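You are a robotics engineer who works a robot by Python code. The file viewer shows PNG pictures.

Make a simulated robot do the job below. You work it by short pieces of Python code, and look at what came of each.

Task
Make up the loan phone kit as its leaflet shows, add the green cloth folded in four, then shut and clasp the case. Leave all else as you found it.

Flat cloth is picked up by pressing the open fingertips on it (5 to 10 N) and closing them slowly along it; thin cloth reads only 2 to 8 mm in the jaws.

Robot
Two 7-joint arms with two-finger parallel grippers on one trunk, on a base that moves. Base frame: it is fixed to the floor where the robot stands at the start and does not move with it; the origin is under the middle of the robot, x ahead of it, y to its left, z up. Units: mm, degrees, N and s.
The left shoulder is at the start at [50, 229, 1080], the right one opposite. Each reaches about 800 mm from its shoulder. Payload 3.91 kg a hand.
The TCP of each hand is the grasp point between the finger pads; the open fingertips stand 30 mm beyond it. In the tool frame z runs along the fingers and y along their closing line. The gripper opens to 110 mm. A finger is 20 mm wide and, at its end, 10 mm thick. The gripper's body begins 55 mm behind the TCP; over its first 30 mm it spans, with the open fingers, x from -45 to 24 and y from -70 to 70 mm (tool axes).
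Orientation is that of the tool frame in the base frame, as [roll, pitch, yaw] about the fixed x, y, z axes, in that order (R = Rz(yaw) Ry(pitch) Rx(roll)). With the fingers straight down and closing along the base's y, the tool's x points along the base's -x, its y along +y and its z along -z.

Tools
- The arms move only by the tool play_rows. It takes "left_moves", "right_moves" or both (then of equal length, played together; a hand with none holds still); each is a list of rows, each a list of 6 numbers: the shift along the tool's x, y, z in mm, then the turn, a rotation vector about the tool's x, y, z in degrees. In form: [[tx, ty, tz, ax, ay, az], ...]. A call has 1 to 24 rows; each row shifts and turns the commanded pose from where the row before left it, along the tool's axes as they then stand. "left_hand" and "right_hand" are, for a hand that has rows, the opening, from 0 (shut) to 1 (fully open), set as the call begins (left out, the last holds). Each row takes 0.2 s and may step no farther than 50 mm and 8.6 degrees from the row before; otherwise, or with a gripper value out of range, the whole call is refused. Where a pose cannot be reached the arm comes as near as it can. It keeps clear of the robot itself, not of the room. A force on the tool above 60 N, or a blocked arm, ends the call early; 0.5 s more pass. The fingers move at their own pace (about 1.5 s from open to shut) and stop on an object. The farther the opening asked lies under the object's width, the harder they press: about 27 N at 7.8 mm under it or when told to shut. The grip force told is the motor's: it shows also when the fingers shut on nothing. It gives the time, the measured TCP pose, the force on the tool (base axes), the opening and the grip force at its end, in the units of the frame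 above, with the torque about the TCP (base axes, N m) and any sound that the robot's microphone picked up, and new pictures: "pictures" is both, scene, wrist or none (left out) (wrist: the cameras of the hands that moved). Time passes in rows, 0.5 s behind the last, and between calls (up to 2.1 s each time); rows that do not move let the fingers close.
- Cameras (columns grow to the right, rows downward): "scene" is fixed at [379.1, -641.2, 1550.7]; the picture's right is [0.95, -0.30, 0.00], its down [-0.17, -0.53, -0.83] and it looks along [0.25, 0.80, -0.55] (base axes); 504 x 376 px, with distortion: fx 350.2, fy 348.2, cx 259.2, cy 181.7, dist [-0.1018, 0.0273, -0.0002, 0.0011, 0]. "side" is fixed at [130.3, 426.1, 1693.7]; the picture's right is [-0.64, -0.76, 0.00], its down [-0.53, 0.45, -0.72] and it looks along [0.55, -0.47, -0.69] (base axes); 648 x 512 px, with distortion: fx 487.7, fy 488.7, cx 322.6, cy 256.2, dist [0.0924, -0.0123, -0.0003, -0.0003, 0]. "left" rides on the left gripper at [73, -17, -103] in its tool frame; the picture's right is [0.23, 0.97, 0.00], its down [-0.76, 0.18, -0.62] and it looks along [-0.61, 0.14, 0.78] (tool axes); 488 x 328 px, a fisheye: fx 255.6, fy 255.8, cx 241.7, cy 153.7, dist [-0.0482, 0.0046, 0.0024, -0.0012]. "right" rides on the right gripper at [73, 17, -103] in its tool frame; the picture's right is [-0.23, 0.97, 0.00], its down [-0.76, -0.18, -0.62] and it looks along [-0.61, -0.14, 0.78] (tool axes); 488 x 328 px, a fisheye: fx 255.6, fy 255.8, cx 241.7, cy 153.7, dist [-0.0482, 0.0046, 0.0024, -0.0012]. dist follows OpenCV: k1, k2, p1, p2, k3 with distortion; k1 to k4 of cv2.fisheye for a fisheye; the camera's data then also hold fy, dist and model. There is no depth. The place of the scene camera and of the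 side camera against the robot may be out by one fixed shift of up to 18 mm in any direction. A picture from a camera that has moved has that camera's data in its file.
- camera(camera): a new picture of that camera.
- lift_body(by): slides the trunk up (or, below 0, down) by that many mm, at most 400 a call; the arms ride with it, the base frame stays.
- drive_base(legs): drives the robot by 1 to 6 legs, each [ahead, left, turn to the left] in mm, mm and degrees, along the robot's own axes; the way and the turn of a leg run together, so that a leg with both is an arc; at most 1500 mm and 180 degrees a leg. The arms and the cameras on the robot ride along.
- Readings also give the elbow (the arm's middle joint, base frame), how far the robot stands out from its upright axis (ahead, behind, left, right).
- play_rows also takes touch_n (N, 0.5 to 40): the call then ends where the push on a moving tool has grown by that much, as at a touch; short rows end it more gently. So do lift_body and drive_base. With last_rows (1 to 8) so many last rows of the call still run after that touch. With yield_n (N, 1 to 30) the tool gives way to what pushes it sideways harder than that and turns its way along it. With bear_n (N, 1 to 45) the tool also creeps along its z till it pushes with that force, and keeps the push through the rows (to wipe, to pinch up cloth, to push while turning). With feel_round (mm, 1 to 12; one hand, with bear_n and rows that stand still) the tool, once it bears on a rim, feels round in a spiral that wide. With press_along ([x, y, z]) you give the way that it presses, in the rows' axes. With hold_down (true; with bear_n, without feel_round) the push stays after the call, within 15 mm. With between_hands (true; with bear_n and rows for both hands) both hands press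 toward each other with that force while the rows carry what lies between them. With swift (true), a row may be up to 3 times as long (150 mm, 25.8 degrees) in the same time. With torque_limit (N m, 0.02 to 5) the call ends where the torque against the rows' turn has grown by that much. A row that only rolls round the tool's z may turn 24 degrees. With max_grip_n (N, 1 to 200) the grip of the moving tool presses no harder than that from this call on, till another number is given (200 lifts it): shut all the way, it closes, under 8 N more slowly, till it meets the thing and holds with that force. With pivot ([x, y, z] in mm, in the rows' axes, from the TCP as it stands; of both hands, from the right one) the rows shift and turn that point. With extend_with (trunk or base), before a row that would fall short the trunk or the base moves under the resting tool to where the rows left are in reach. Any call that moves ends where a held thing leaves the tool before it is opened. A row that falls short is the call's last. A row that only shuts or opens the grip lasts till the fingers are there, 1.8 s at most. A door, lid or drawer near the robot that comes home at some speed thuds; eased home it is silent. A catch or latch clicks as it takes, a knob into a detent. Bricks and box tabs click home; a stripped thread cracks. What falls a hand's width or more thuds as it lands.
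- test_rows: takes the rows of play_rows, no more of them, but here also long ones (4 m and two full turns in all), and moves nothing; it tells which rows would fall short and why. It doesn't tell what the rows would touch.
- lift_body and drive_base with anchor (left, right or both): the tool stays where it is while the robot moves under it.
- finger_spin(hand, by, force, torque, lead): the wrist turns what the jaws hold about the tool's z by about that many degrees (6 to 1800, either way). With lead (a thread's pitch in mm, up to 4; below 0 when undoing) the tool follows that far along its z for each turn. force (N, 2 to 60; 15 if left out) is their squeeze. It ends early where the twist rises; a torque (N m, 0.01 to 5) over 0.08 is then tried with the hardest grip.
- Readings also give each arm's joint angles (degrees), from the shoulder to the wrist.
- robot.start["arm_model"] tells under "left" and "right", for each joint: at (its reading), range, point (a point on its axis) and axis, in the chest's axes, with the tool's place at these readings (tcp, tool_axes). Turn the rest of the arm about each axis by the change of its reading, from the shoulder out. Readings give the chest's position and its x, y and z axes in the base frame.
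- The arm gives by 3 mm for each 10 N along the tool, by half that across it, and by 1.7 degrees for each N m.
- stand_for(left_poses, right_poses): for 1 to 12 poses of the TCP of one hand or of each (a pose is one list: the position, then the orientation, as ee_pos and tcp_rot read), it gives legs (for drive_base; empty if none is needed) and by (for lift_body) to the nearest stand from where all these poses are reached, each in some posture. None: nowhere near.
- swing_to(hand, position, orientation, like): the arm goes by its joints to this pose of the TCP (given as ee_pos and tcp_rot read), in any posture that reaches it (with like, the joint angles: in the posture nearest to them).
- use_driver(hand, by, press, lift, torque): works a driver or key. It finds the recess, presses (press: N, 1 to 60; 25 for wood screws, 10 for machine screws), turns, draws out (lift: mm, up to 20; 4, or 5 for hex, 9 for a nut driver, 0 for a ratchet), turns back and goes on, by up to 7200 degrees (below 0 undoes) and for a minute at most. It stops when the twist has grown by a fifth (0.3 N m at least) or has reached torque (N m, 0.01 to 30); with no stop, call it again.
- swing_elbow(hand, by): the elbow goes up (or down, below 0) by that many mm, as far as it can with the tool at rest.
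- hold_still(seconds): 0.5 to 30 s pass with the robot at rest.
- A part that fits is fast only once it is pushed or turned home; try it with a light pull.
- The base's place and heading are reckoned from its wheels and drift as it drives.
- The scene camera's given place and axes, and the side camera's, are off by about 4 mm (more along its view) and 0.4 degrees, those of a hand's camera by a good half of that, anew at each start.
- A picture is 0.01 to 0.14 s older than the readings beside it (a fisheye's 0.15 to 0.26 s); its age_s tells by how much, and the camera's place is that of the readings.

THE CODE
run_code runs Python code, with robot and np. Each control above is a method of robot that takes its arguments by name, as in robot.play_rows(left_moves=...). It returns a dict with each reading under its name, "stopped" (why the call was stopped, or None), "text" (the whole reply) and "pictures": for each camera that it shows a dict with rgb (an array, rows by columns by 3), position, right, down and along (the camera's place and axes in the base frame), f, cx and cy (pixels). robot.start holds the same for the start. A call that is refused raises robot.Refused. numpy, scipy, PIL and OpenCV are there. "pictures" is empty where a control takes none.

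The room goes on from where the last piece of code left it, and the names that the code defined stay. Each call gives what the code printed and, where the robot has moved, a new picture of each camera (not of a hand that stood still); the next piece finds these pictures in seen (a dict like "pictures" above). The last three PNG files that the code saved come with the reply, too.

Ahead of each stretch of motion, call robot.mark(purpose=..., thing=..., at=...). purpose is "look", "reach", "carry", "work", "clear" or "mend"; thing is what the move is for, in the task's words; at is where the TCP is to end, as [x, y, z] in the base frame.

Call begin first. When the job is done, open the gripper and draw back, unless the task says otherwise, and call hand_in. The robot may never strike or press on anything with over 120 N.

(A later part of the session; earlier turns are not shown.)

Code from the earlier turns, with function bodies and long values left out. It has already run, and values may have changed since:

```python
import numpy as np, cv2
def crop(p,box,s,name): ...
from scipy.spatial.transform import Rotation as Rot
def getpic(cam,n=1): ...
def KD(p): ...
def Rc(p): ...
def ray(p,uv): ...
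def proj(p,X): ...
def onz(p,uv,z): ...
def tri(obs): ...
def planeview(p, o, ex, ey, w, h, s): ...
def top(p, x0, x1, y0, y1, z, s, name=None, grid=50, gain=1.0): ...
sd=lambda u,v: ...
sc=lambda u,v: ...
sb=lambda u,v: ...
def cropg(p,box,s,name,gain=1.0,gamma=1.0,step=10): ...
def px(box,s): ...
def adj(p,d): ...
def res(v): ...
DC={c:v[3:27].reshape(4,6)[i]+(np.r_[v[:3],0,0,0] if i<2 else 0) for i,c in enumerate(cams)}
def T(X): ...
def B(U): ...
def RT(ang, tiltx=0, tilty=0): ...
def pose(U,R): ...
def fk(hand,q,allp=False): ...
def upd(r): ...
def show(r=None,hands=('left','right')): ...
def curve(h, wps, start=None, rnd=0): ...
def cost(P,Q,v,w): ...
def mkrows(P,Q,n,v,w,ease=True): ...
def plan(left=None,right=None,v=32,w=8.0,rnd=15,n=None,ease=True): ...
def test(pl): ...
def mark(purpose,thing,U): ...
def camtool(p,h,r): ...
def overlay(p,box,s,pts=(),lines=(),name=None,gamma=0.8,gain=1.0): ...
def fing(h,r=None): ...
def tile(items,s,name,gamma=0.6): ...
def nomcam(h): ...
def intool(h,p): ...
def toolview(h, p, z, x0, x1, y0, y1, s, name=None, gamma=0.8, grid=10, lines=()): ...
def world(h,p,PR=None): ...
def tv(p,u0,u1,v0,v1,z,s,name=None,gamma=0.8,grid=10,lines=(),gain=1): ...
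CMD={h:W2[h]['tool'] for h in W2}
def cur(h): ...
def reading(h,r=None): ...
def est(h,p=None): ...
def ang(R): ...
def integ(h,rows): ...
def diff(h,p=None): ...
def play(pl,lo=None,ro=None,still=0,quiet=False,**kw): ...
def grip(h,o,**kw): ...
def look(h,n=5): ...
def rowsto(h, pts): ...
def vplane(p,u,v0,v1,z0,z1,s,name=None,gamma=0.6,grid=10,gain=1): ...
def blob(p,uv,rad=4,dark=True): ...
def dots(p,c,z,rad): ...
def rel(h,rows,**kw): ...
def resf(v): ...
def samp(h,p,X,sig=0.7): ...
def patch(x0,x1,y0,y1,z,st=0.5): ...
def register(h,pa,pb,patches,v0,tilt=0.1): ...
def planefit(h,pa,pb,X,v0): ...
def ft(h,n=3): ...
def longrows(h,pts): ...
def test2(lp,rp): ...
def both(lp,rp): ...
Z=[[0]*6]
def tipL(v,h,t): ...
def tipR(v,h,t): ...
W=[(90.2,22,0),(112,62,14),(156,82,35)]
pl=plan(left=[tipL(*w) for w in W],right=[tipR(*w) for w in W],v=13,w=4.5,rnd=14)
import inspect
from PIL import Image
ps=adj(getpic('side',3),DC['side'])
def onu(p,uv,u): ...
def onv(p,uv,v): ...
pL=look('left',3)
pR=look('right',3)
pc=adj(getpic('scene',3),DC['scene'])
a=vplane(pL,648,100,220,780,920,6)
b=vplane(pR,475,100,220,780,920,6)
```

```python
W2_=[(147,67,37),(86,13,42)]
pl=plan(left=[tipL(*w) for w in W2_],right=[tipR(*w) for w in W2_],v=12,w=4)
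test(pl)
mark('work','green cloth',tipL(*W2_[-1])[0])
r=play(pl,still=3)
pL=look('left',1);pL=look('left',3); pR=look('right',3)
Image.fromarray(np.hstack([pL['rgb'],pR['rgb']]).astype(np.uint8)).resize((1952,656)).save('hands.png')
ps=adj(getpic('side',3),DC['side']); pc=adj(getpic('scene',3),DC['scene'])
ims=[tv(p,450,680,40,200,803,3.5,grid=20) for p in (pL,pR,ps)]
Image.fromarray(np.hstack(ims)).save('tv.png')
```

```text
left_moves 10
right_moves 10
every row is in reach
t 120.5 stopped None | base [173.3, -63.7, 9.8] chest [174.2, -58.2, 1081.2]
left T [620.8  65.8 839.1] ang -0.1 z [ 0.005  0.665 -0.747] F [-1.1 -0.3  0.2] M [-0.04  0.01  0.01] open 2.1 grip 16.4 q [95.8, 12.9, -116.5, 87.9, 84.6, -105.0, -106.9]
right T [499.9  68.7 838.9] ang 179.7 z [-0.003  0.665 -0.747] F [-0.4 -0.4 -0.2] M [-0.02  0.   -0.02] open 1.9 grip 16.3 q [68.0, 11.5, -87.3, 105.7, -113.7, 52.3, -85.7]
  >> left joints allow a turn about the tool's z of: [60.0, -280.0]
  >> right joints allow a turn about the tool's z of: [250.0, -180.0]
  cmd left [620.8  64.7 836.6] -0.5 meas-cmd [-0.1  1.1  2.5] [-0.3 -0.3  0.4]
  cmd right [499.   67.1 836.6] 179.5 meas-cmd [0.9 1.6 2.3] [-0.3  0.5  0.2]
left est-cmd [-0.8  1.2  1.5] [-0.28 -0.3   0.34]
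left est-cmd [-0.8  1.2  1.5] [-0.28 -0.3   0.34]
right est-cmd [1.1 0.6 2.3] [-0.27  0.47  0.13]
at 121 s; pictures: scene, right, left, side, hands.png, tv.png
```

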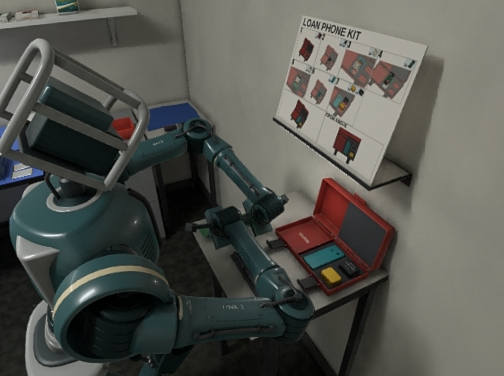

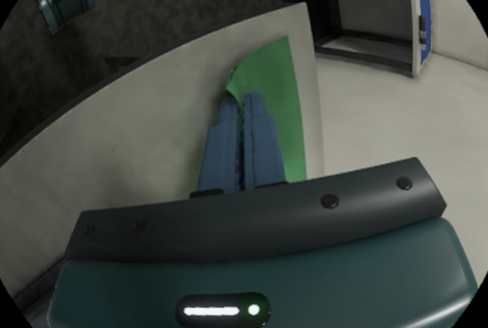

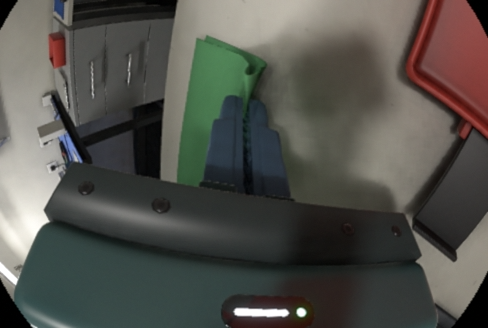

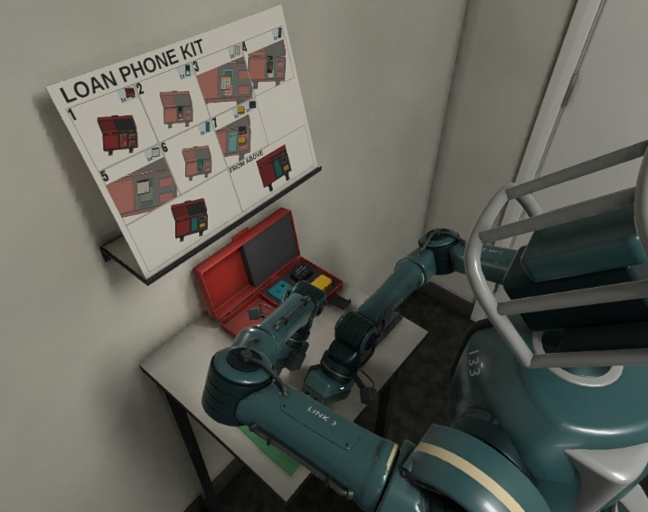

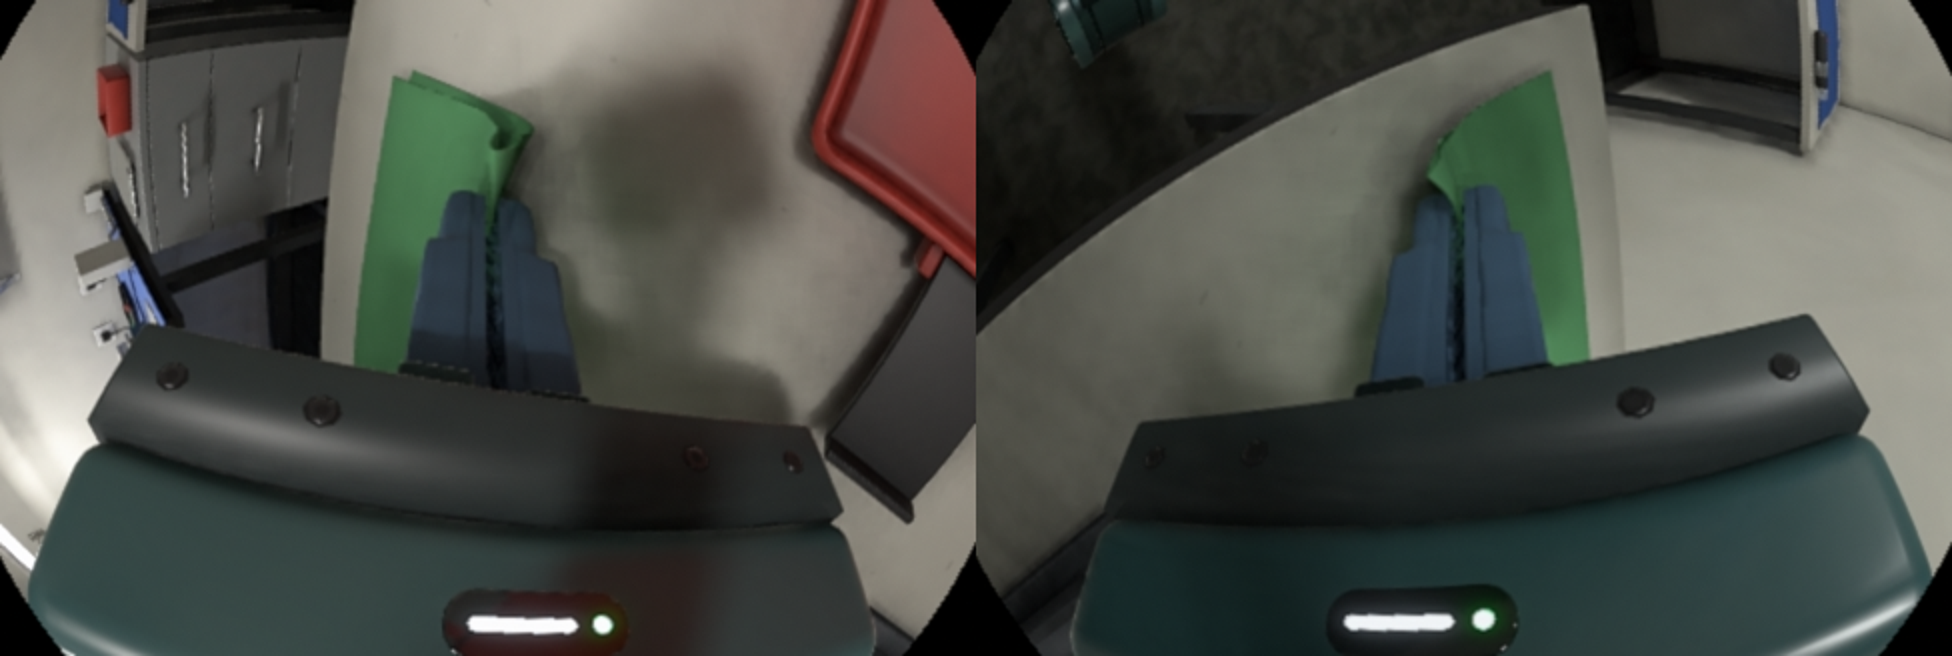

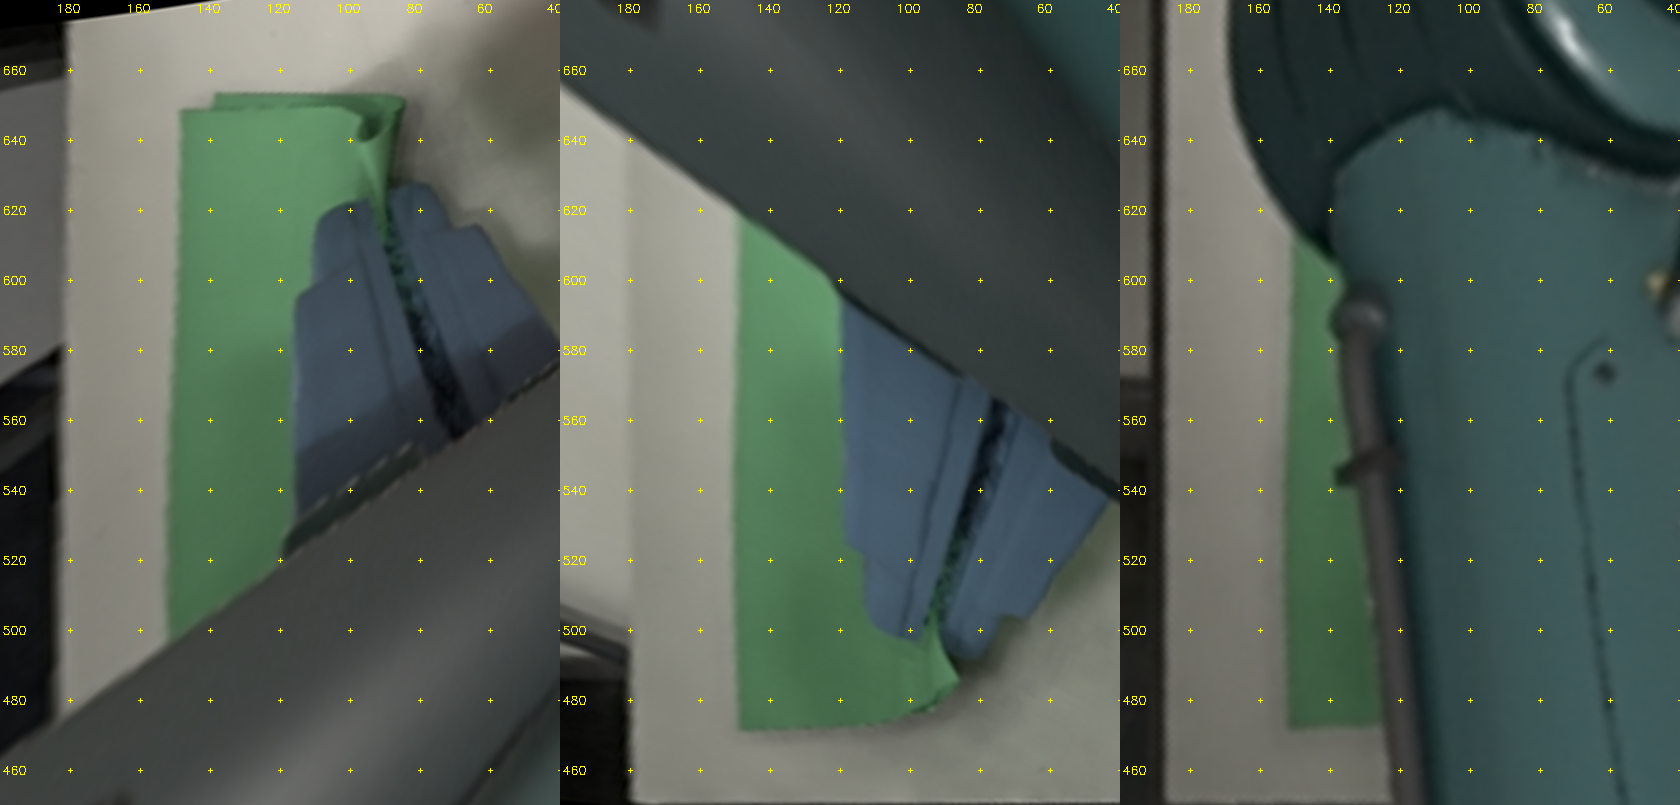

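```python
def handpts(o=20):
    P=[]
    def box(x0,x1,y0,y1,z0,z1,s=12):
        g=[np.linspace(a,b,max(2,int((b-a)/s)+1)) for a,b in ((x0,x1),(y0,y1),(z0,z1))]
        G=np.array(np.meshgrid(*g)).reshape(3,-1).T
        m=(G[:,0]==x0)|(G[:,0]==x1)|(G[:,1]==y0)|(G[:,1]==y1)|(G[:,2]==z0)|(G[:,2]==z1)
        P.append(G[m])
    box(-10,10,o/2,o/2+10,0,30,5); box(-10,10,-o/2-10,-o/2,0,30,5); box(-10,10,o/2,o/2+14,-55,0,6); box(-10,10,-o/2-14,-o/2,-55,0,6)
    b=max(62,o/2+15); box(-45,24,-b,b,-85,-55); box(-45,35,-55,55,-130,-85); box(-40,40,-40,40,-220,-130); box(55,100,-35,35,-135,-95)
    return np.vstack(P)
def poses(h,rows,start=None):
    P,R=cur(h) if start is None else start; out=[]
    for w in rows:
        P=P+R@np.array(w[:3]); R=R@Rot.from_rotvec(w[3:],degrees=True).as_matrix(); out.append((P,R))
    return out
TT=lambda X: np.array([T(x) for x in X]) if np.ndim(X)>1 else T(X)
RBT=np.array([T(e) for e in np.eye(3)])  # row-vector map base->table
def hp(P,R,o=20): return (P+handpts(o)@R.T)@RBT
from scipy.spatial import cKDTree
def gap(pl,ol=20,orr=20):
    n=len(next(iter(pl.values())))
    L=poses('left',pl.get('left_moves',[[0]*6]*n)); Rr=poses('right',pl.get('right_moves',[[0]*6]*n))
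    return [int(cKDTree(hp(*a,ol)).query(hp(*b,orr))[0].min()) for a,b in zip(L,Rr)]
print(np.allclose(T([1,2,3]),np.array([1,2,3])@RBT))
```

```text
True
at 121 s; pictures: none, as the robot has not moved
```

```python
pl=both([tipL(*w) for w in [(83,12.6,41),(79.5,12.2,40),(77,12,39)]],[tipR(*w) for w in [(83,12.6,41),(79.5,12.2,40),(77,12,39)]])
mark('work','green cloth',tipL(77,12,39)[0])
r=play(pl,quiet=True); print(r['stopped'])
Wr=[(77,12.5,39),(72,14,38.5),(64,18,38),(55,25,37),(50,40,34),(50,58,29),(52,68,26)]
pl=both([tipL(*w) for w in Wr],[tipR(*w) for w in Wr])
mark('clear','green cloth',tipL(*Wr[-1])[0])
r=play(pl,lo=14,ro=14,still=1)
pL=look('left',1);pL=look('left',3); pR=look('right',3)
ps=adj(getpic('side',3),DC['side']); pc=adj(getpic('scene',3),DC['scene'])
ims=[tv(p,450,680,20,180,803,3.5,grid=20) for p in (pL,pR,ps)]
Image.fromarray(np.hstack(ims)).save('tv.png')
```

```text
None
t 123.8 stopped None | base [173.3, -63.7, 9.8] chest [173.8, -59.1, 1081.2]
left T [620.   38.6 898.2] ang -0.2 z [ 0.006  0.435 -0.9  ] F [ 0.2  0.9 -0.2] M [0.01 0.03 0.02] open 14.0 grip 0.1 q [103.9, 18.7, -110.1, 93.1, 94.0, -98.4, -109.5]
right T [501.2  43.4 898. ] ang 179.5 z [ 0.001  0.431 -0.903] F [ 1.  -0.2 -0.3] M [-0.01  0.01 -0.01] open 14.0 grip 0.0 q [81.3, 7.6, -84.2, 105.5, -100.4, 71.3, -82.1]
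  >> left joints allow a turn about the tool's z of: [60.0, -280.0]
  >> right joints allow a turn about the tool's z of: [280.0, -90.0]
  cmd left [620.9  37.6 896.3] -0.5 meas-cmd [-0.9  1.   1.9] [-0.2 -0.3  0.3]
  cmd right [499.1  40.  896.3] 179.5 meas-cmd [2.1 3.4 1.7] [-0.5  0.2  0. ]
left est-cmd [-0.6  1.6  1.6] [-0.23 -0.29  0.26]
left est-cmd [-0.6  1.6  1.6] [-0.23 -0.29  0.26]
right est-cmd [1.5 2.6 1.9] [-0.42  0.24  0.02]
at 124 s; pictures: scene, right, left, side, tv.png
```

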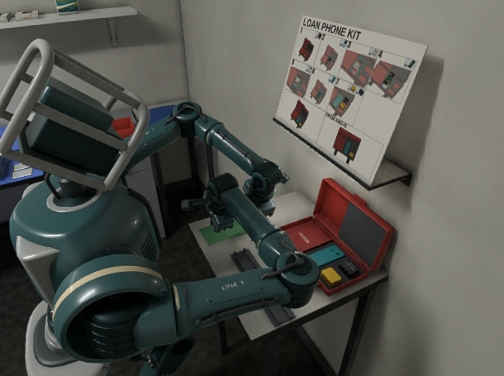

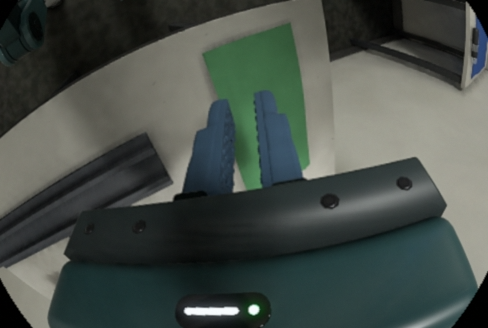

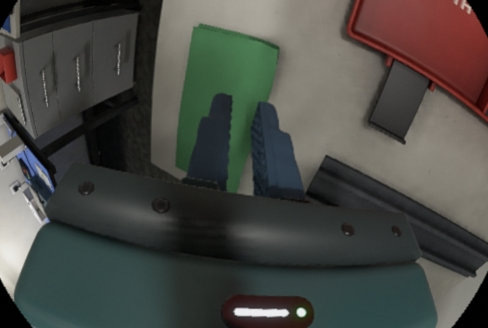

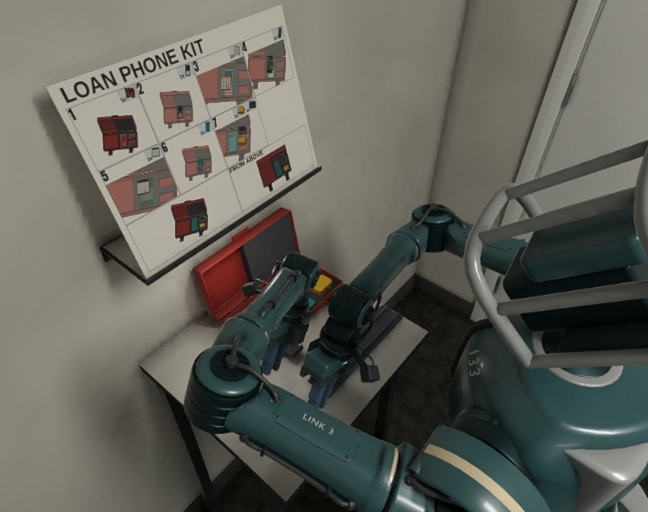

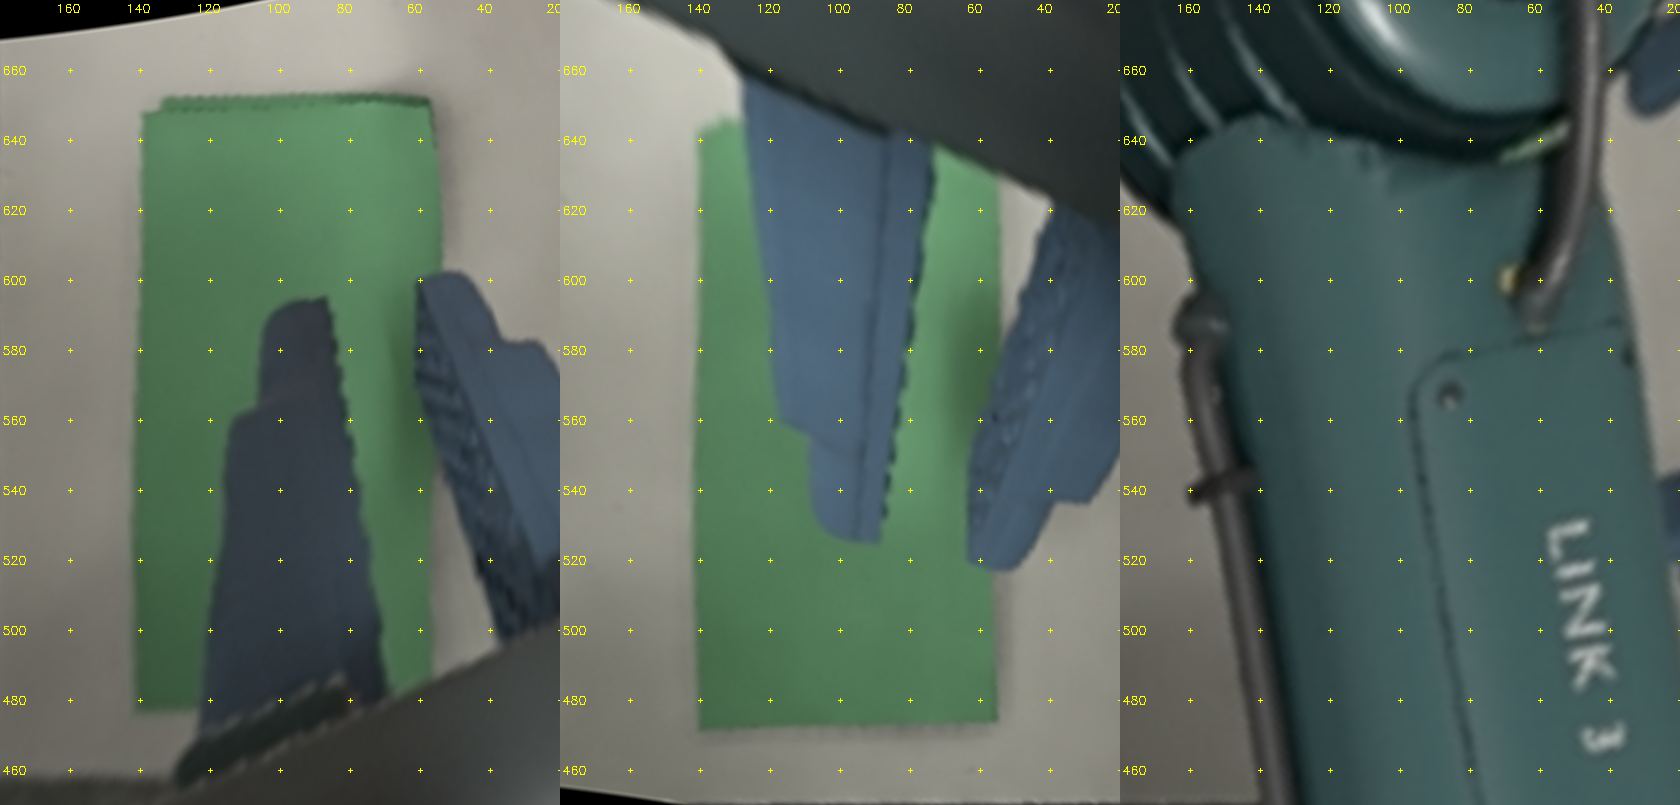

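```python
RL2=RT(89.5)
lp=[([615,55,905],RT(10,14)),([595,85,895],RT(50,4)),([561.5,94,858],RL2)]
rp=[([492,-50,915],RT(180,-14,-6)),([500,-150,940],RT(180,-3,-20)),([530,-225,955],RT(180,0,-35))]
pl=plan(left=lp,right=rp,v=32,w=8)
test(pl); print(gap(pl,42,40))
for P,R in poses('left',pl['left_moves']): print(T(P).round(0),round(ang(R)),hp(P,R,42)[:,2].min().round(0))
```

```text
left_moves 14
right_moves 14
every row is in reach
[31, 32, 37, 44, 57, 72, 92, 113, 132, 150, 170, 190, 206, 212]
[619.  42. 899.] 2 859.0
[617.  50. 902.] 7 865.0
[613.  57. 904.] 13 867.0
[610.  63. 902.] 21 867.0
[606.  68. 901.] 28 866.0
[602.  74. 899.] 35 865.0
[599.  79. 897.] 43 864.0
[594.  84. 894.] 50 862.0
[589.  87. 888.] 58 856.0
[582.  88. 881.] 65 850.0
[576.  90. 874.] 73 843.0
[569.  92. 867.] 80 836.0
[564.  93. 861.] 86 831.0
[561.  94. 858.] 90 828.0
at 124 s; pictures: scene, side
```

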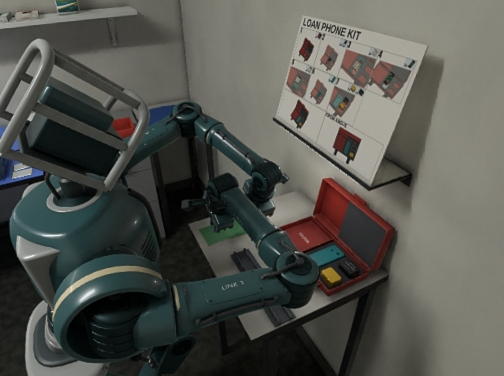

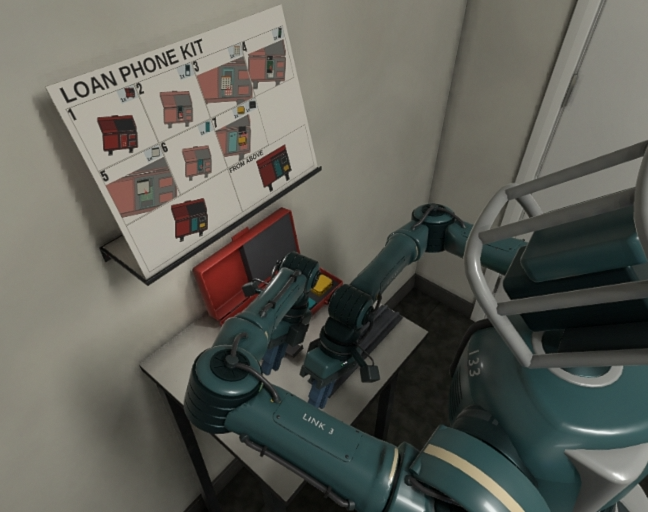

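```python
lp=[([615,55,905],RT(10,14)),([595,85,895],RT(50,4)),([561.5,94,856],RL2)]
rp=[([492,-50,915],RT(180,-14,-6)),([530,-160,940],RT(180,-3,-25)),([635,-220,955],RT(180,0,-50))]
pl=plan(left=lp,right=rp,v=32,w=8)
test(pl); g=gap(pl,42,40); print(g)
assert min(g)>25
mark('reach','green cloth',[561.5,94,856])
r=play(pl,lo=42,ro=40,still=2)
pL=look('left',1);pL=look('left',3); pR=look('right',3)
ps=adj(getpic('side',3),DC['side']); pc=adj(getpic('scene',3),DC['scene'])
ims=[tv(p,450,680,20,180,803,3.5,grid=20) for p in (pL,pc,ps)]
Image.fromarray(np.hstack(ims)).save('tv.png')
```

```text
left_moves 14
right_moves 14
every row is in reach
[31, 34, 40, 50, 60, 76, 95, 119, 136, 148, 164, 182, 198, 206]
t 127.0 stopped None | base [173.3, -63.7, 9.8] chest [173.2, -59.5, 1081.9]
left T [559.6  95.  856.6] ang 89.4 z [ 0.002 -0.002 -1.   ] F [0.1 0.8 0.4] M [ 0.02 -0.03  0.01] open 42.0 grip 0.1 q [100.5, 47.9, -109.2, 116.8, 91.3, -76.5, -23.1]
right T [ 637.9 -218.6  957.4] ang -179.3 z [ 0.764 -0.001 -0.645] F [-0.3 -0.2 -0.2] M [-0.01 -0.04  0.01] open 40.1 grip 0.0 q [96.0, 43.2, -96.7, 129.0, -138.2, 83.6, -89.8]
  >> left joints allow a turn about the tool's z of: [150.0, -190.0]
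  >> right joints allow a turn about the tool's z of: [300.0, -120.0]
  cmd left [561.5  94.  856. ] 89.5 meas-cmd [-1.9  1.   0.6] [-0.1 -0.1 -0.1]
  cmd right [ 635. -220.  955.] 180.0 meas-cmd [2.9 1.4 2.4] [-0.39  0.2   0.24]
left est-cmd [-2.   1.6  0.4] [-0.16 -0.07 -0.11]
left est-cmd [-2.   1.6  0.4] [-0.16 -0.07 -0.11]
right est-cmd [2.9 1.3 2.9] [-0.44  0.15  0.18]
at 127 s; pictures: scene, right, left, side, tv.png
```

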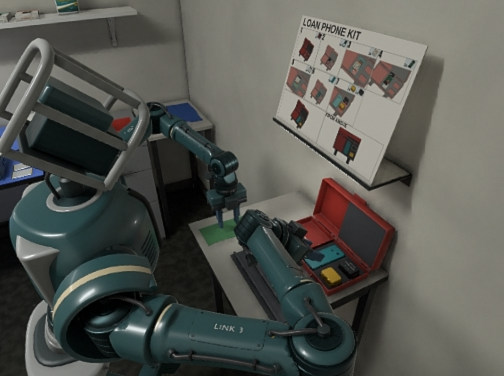

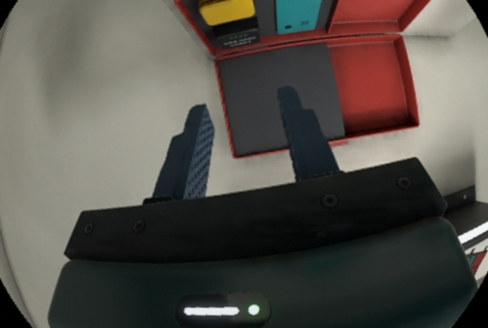

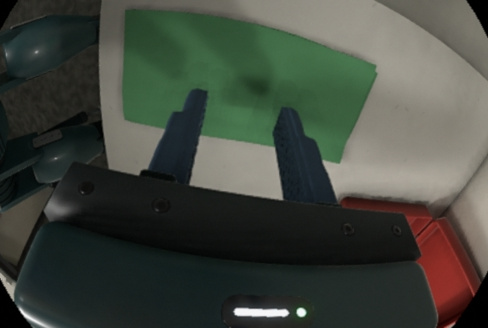

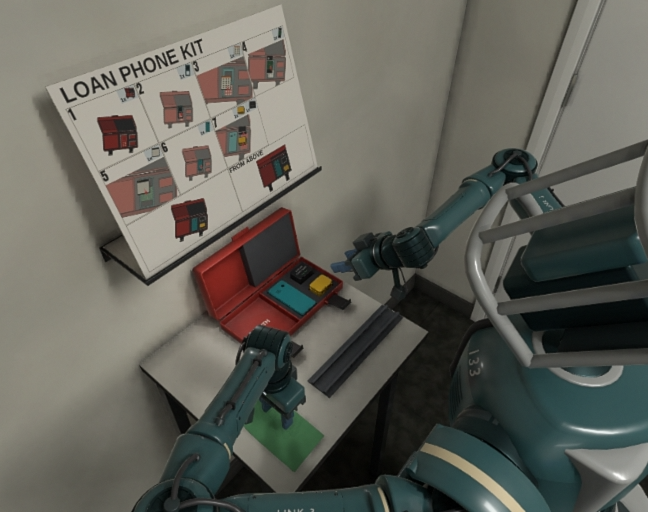

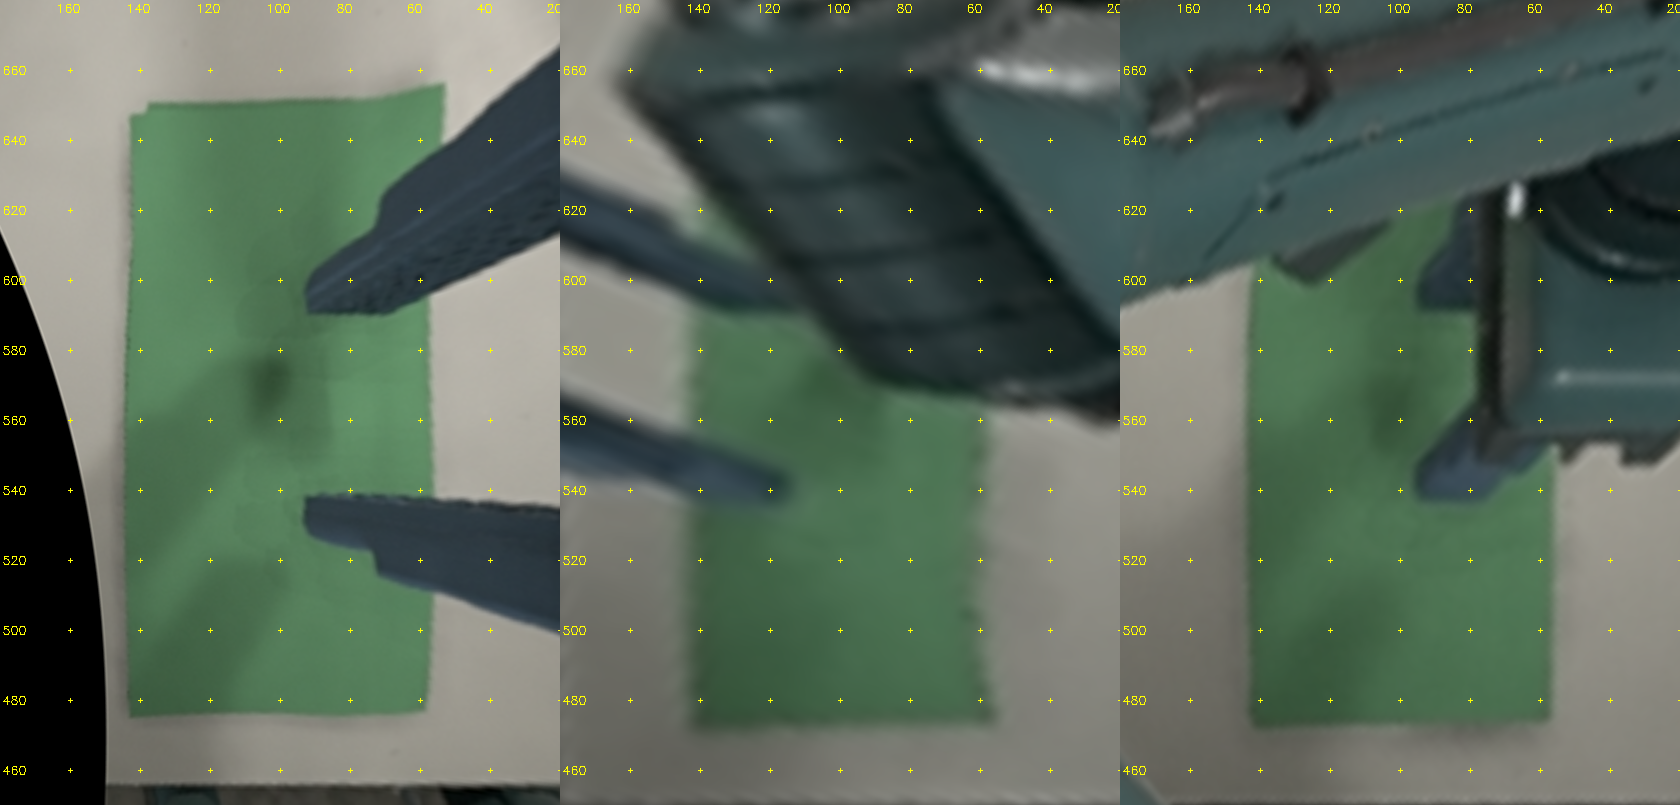

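```python
mark('reach','green cloth',[563,98,832])
pl=rowsto('left',[([564,95.5,846],RL2),([564.8,96,838.5],RL2),([564.8,96,835],RL2)])
r=play(pl)
c0=cur('left')
mark('work','green cloth',[563,98,831])
r=play({'left_moves':Z*4},bear_n=7)
r=play({'left_moves':Z*12},bear_n=7,lo=0,max_grip_n=7.5)
pL=look('left',1);pL=look('left',3)
ps=adj(getpic('side',3),DC['side']); pc=adj(getpic('scene',3),DC['scene'])
ims=[tv(p,450,680,20,180,803,3.5,grid=20) for p in (pL,pc,ps)]
Image.fromarray(np.hstack(ims)).save('tv.png')
cropg(pL,(60,0,440,220),4,'l.png',gamma=0.75,step=20);
```

```text
t 127.9 stopped None | base [173.3, -63.7, 9.8] chest [173.4, -58.4, 1082.5]
left T [565.2  97.7 836.6] ang 89.3 z [-0.002 -0.002 -1.   ] F [0.3 0.1 0.7] M [-0.03 -0.    0.  ] open 42.0 grip 0.1 q [99.0, 47.2, -111.6, 115.4, 89.2, -73.7, -23.5]
  >> left joints allow a turn about the tool's z of: [140.0, -190.0]
  cmd left [564.8  96.  835. ] 89.5 meas-cmd [0.4 1.7 1.6] [-0.1  0.1 -0.2]
t 128.9 stopped None | base [173.2, -63.7, 9.8] chest [172.9, -58.3, 1082.9]
left T [564.4  97.1 830.7] ang 89.3 z [-0.    -0.002 -1.   ] F [-0.8  1.4  8.8] M [0.03 0.18 0.01] open 42.0 grip 0.1 q [98.2, 46.9, -111.8, 115.1, 88.4, -73.1, -23.4]
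  >> left joints allow a turn about the tool's z of: [150.0, -190.0]
  cmd left [564.4  97.1 830.7] 89.3 meas-cmd [0. 0. 0.] [0. 0. 0.]
t 134.1 stopped None | base [173.3, -63.7, 9.8] chest [173.2, -58.4, 1082.7]
left T [564.3  96.6 830.8] ang 89.7 z [ 0.005 -0.005 -1.   ] F [-0.5 -1.4  6. ] M [-0.01  0.08  0.01] open 8.2 grip 7.3 q [98.0, 47.1, -111.5, 115.3, 88.2, -73.2, -22.9]
  >> left joints allow a turn about the tool's z of: [150.0, -190.0]
  cmd left [564.3  96.6 830.8] 89.7 meas-cmd [0. 0. 0.] [0. 0. 0.]
left est-cmd [-1.   0.2  0.2] [0.   0.02 0.05]
left est-cmd [-1.   0.2  0.2] [0.   0.02 0.05]
at 134 s; pictures: scene, left, side, tv.png, l.png
```

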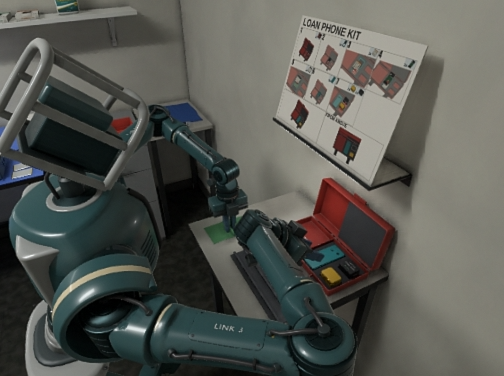

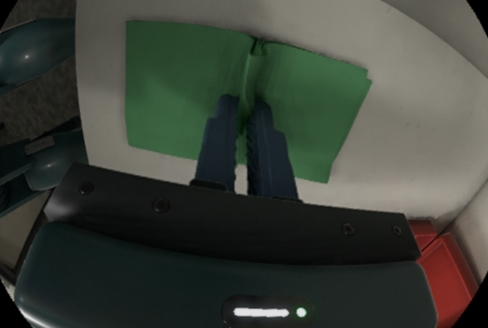

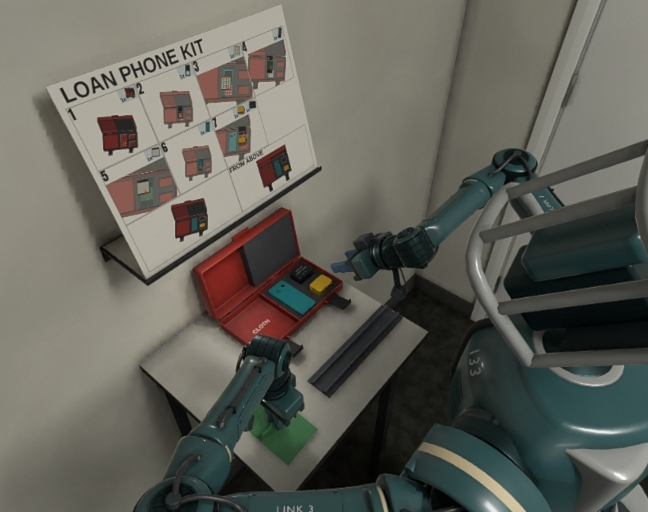

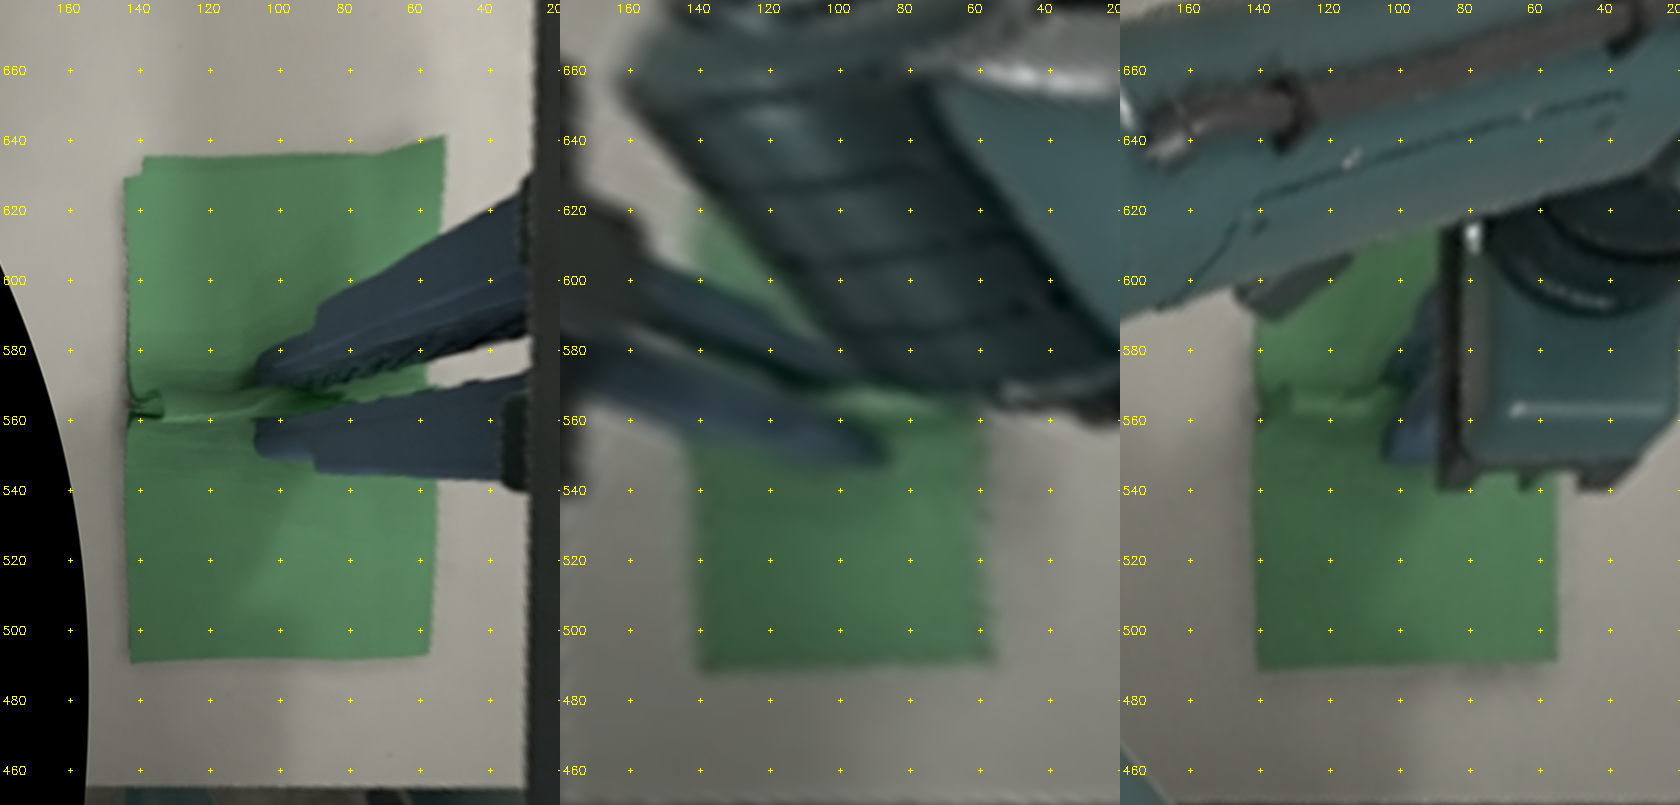

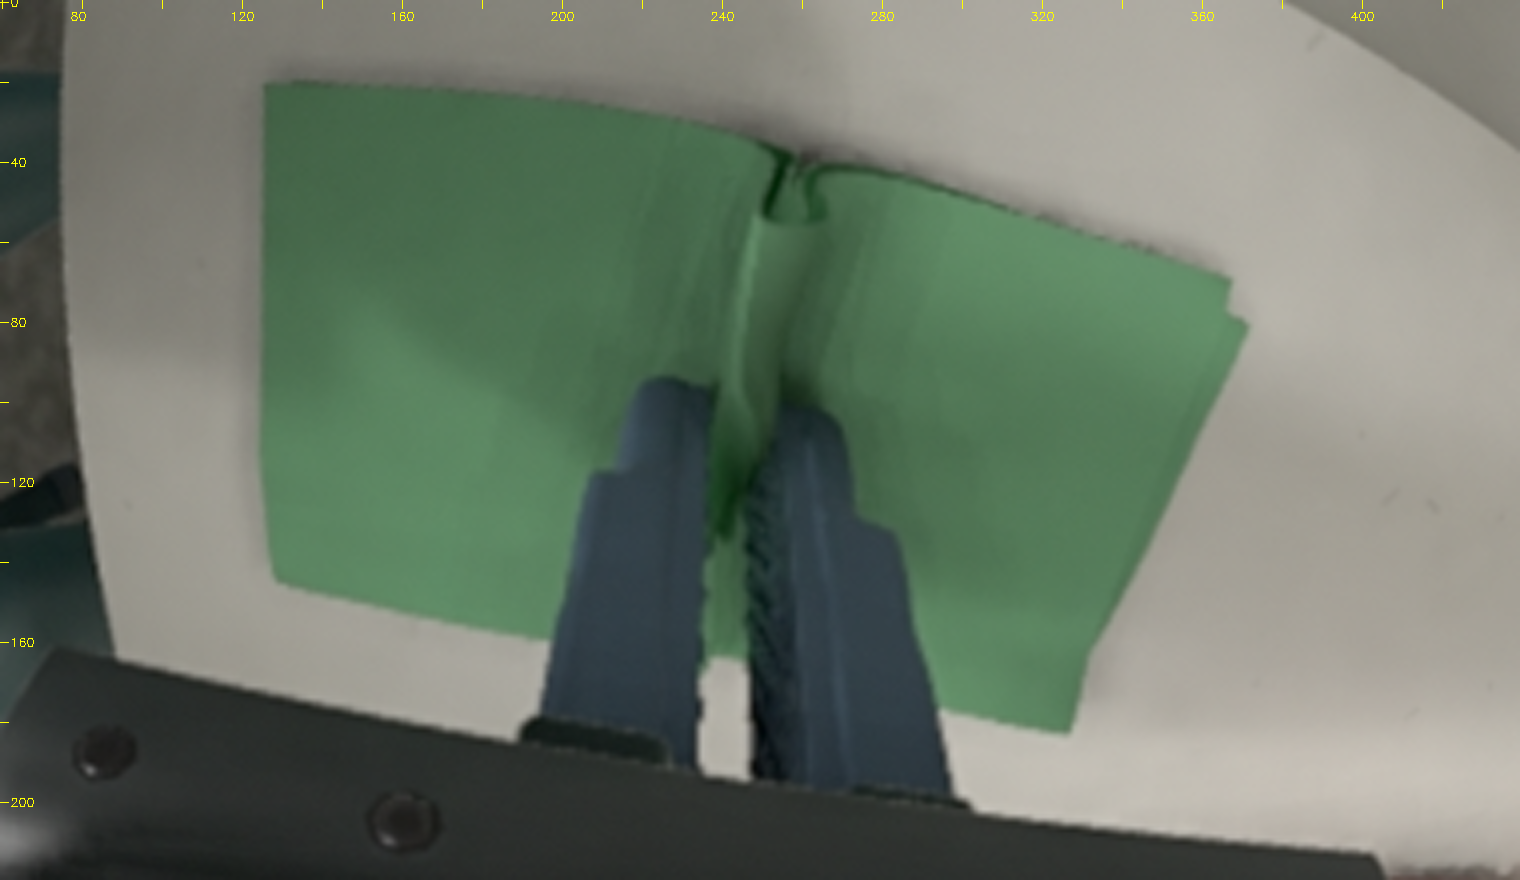

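```python
mark('work','green cloth',[564,97,831])
r=play({'left_moves':Z*2},bear_n=6,lo=0,max_grip_n=20)
P,R=cur('left'); CMD['left']=(P+R[:,2]*4.2,R)
def tip2(u,v,z,t,a=89.5):
    R=RT(a,-t); return (np.array([u,v,z],float)-30*T(R[:,2]),R)
W3=[(564.3,96.6,825,0),(564.5,96.6,872,3),(580,88,905,12),(600,75,918,20)]
pl=plan(left=[tip2(*w) for w in W3],v=14,w=5); test(pl)
mark('carry','green cloth',tip2(*W3[-1])[0])
r=play(pl,still=3)
pL=look('left',1);pL=look('left',3)
ps=adj(getpic('side',3),DC['side']); pc=adj(getpic('scene',3),DC['scene'])
cropg(pL,(160,20,360,200),5,'l.png',gamma=0.75,step=10)
cropg(ps,(200,300,340,450),6,'side_c.png',gamma=0.7); cropg(pc,(180,150,290,260),8,'scene_c.png',gamma=0.7);
```

```text
t 134.9 stopped None | base [173.3, -63.6, 9.8] chest [173.2, -58.2, 1082.7]
left T [565.   96.3 831.6] ang 89.7 z [ 0.002 -0.003 -1.   ] F [-1.9  0.3  5.7] M [0.03 0.07 0.03] open 6.6 grip 16.0 q [98.0, 46.9, -111.5, 115.1, 88.3, -73.3, -22.9]
  >> left joints allow a turn about the tool's z of: [150.0, -190.0]
  cmd left [565.   96.3 831.6] 89.7 meas-cmd [0. 0. 0.] [0. 0. 0.]
left_moves 11
every row is in reach
t 137.8 stopped None | base [173.3, -63.7, 9.8] chest [174.4, -60.1, 1082.2]
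left T [588.8  74.4 948.4] ang 89.4 z [ 0.339  0.001 -0.941] F [ 0.4  1.  -0.8] M [0.03 0.04 0.01] open 2.4 grip 15.7 q [110.8, 47.3, -104.3, 123.6, 82.9, -78.5, -13.7]
  >> left joints allow a turn about the tool's z of: [160.0, -180.0]
  cmd left [589.7  75.1 946.2] 89.5 meas-cmd [-0.9 -0.7  2.2] [ 0.3  0.2 -0.1]
left est-cmd [-1.2 -0.   1.7] [ 0.35  0.21 -0.06]
left est-cmd [-1.3 -0.   1.7] [ 0.36  0.21 -0.06]
at 138 s; pictures: scene, left, side, l.png, side_c.png, scene_c.png
```

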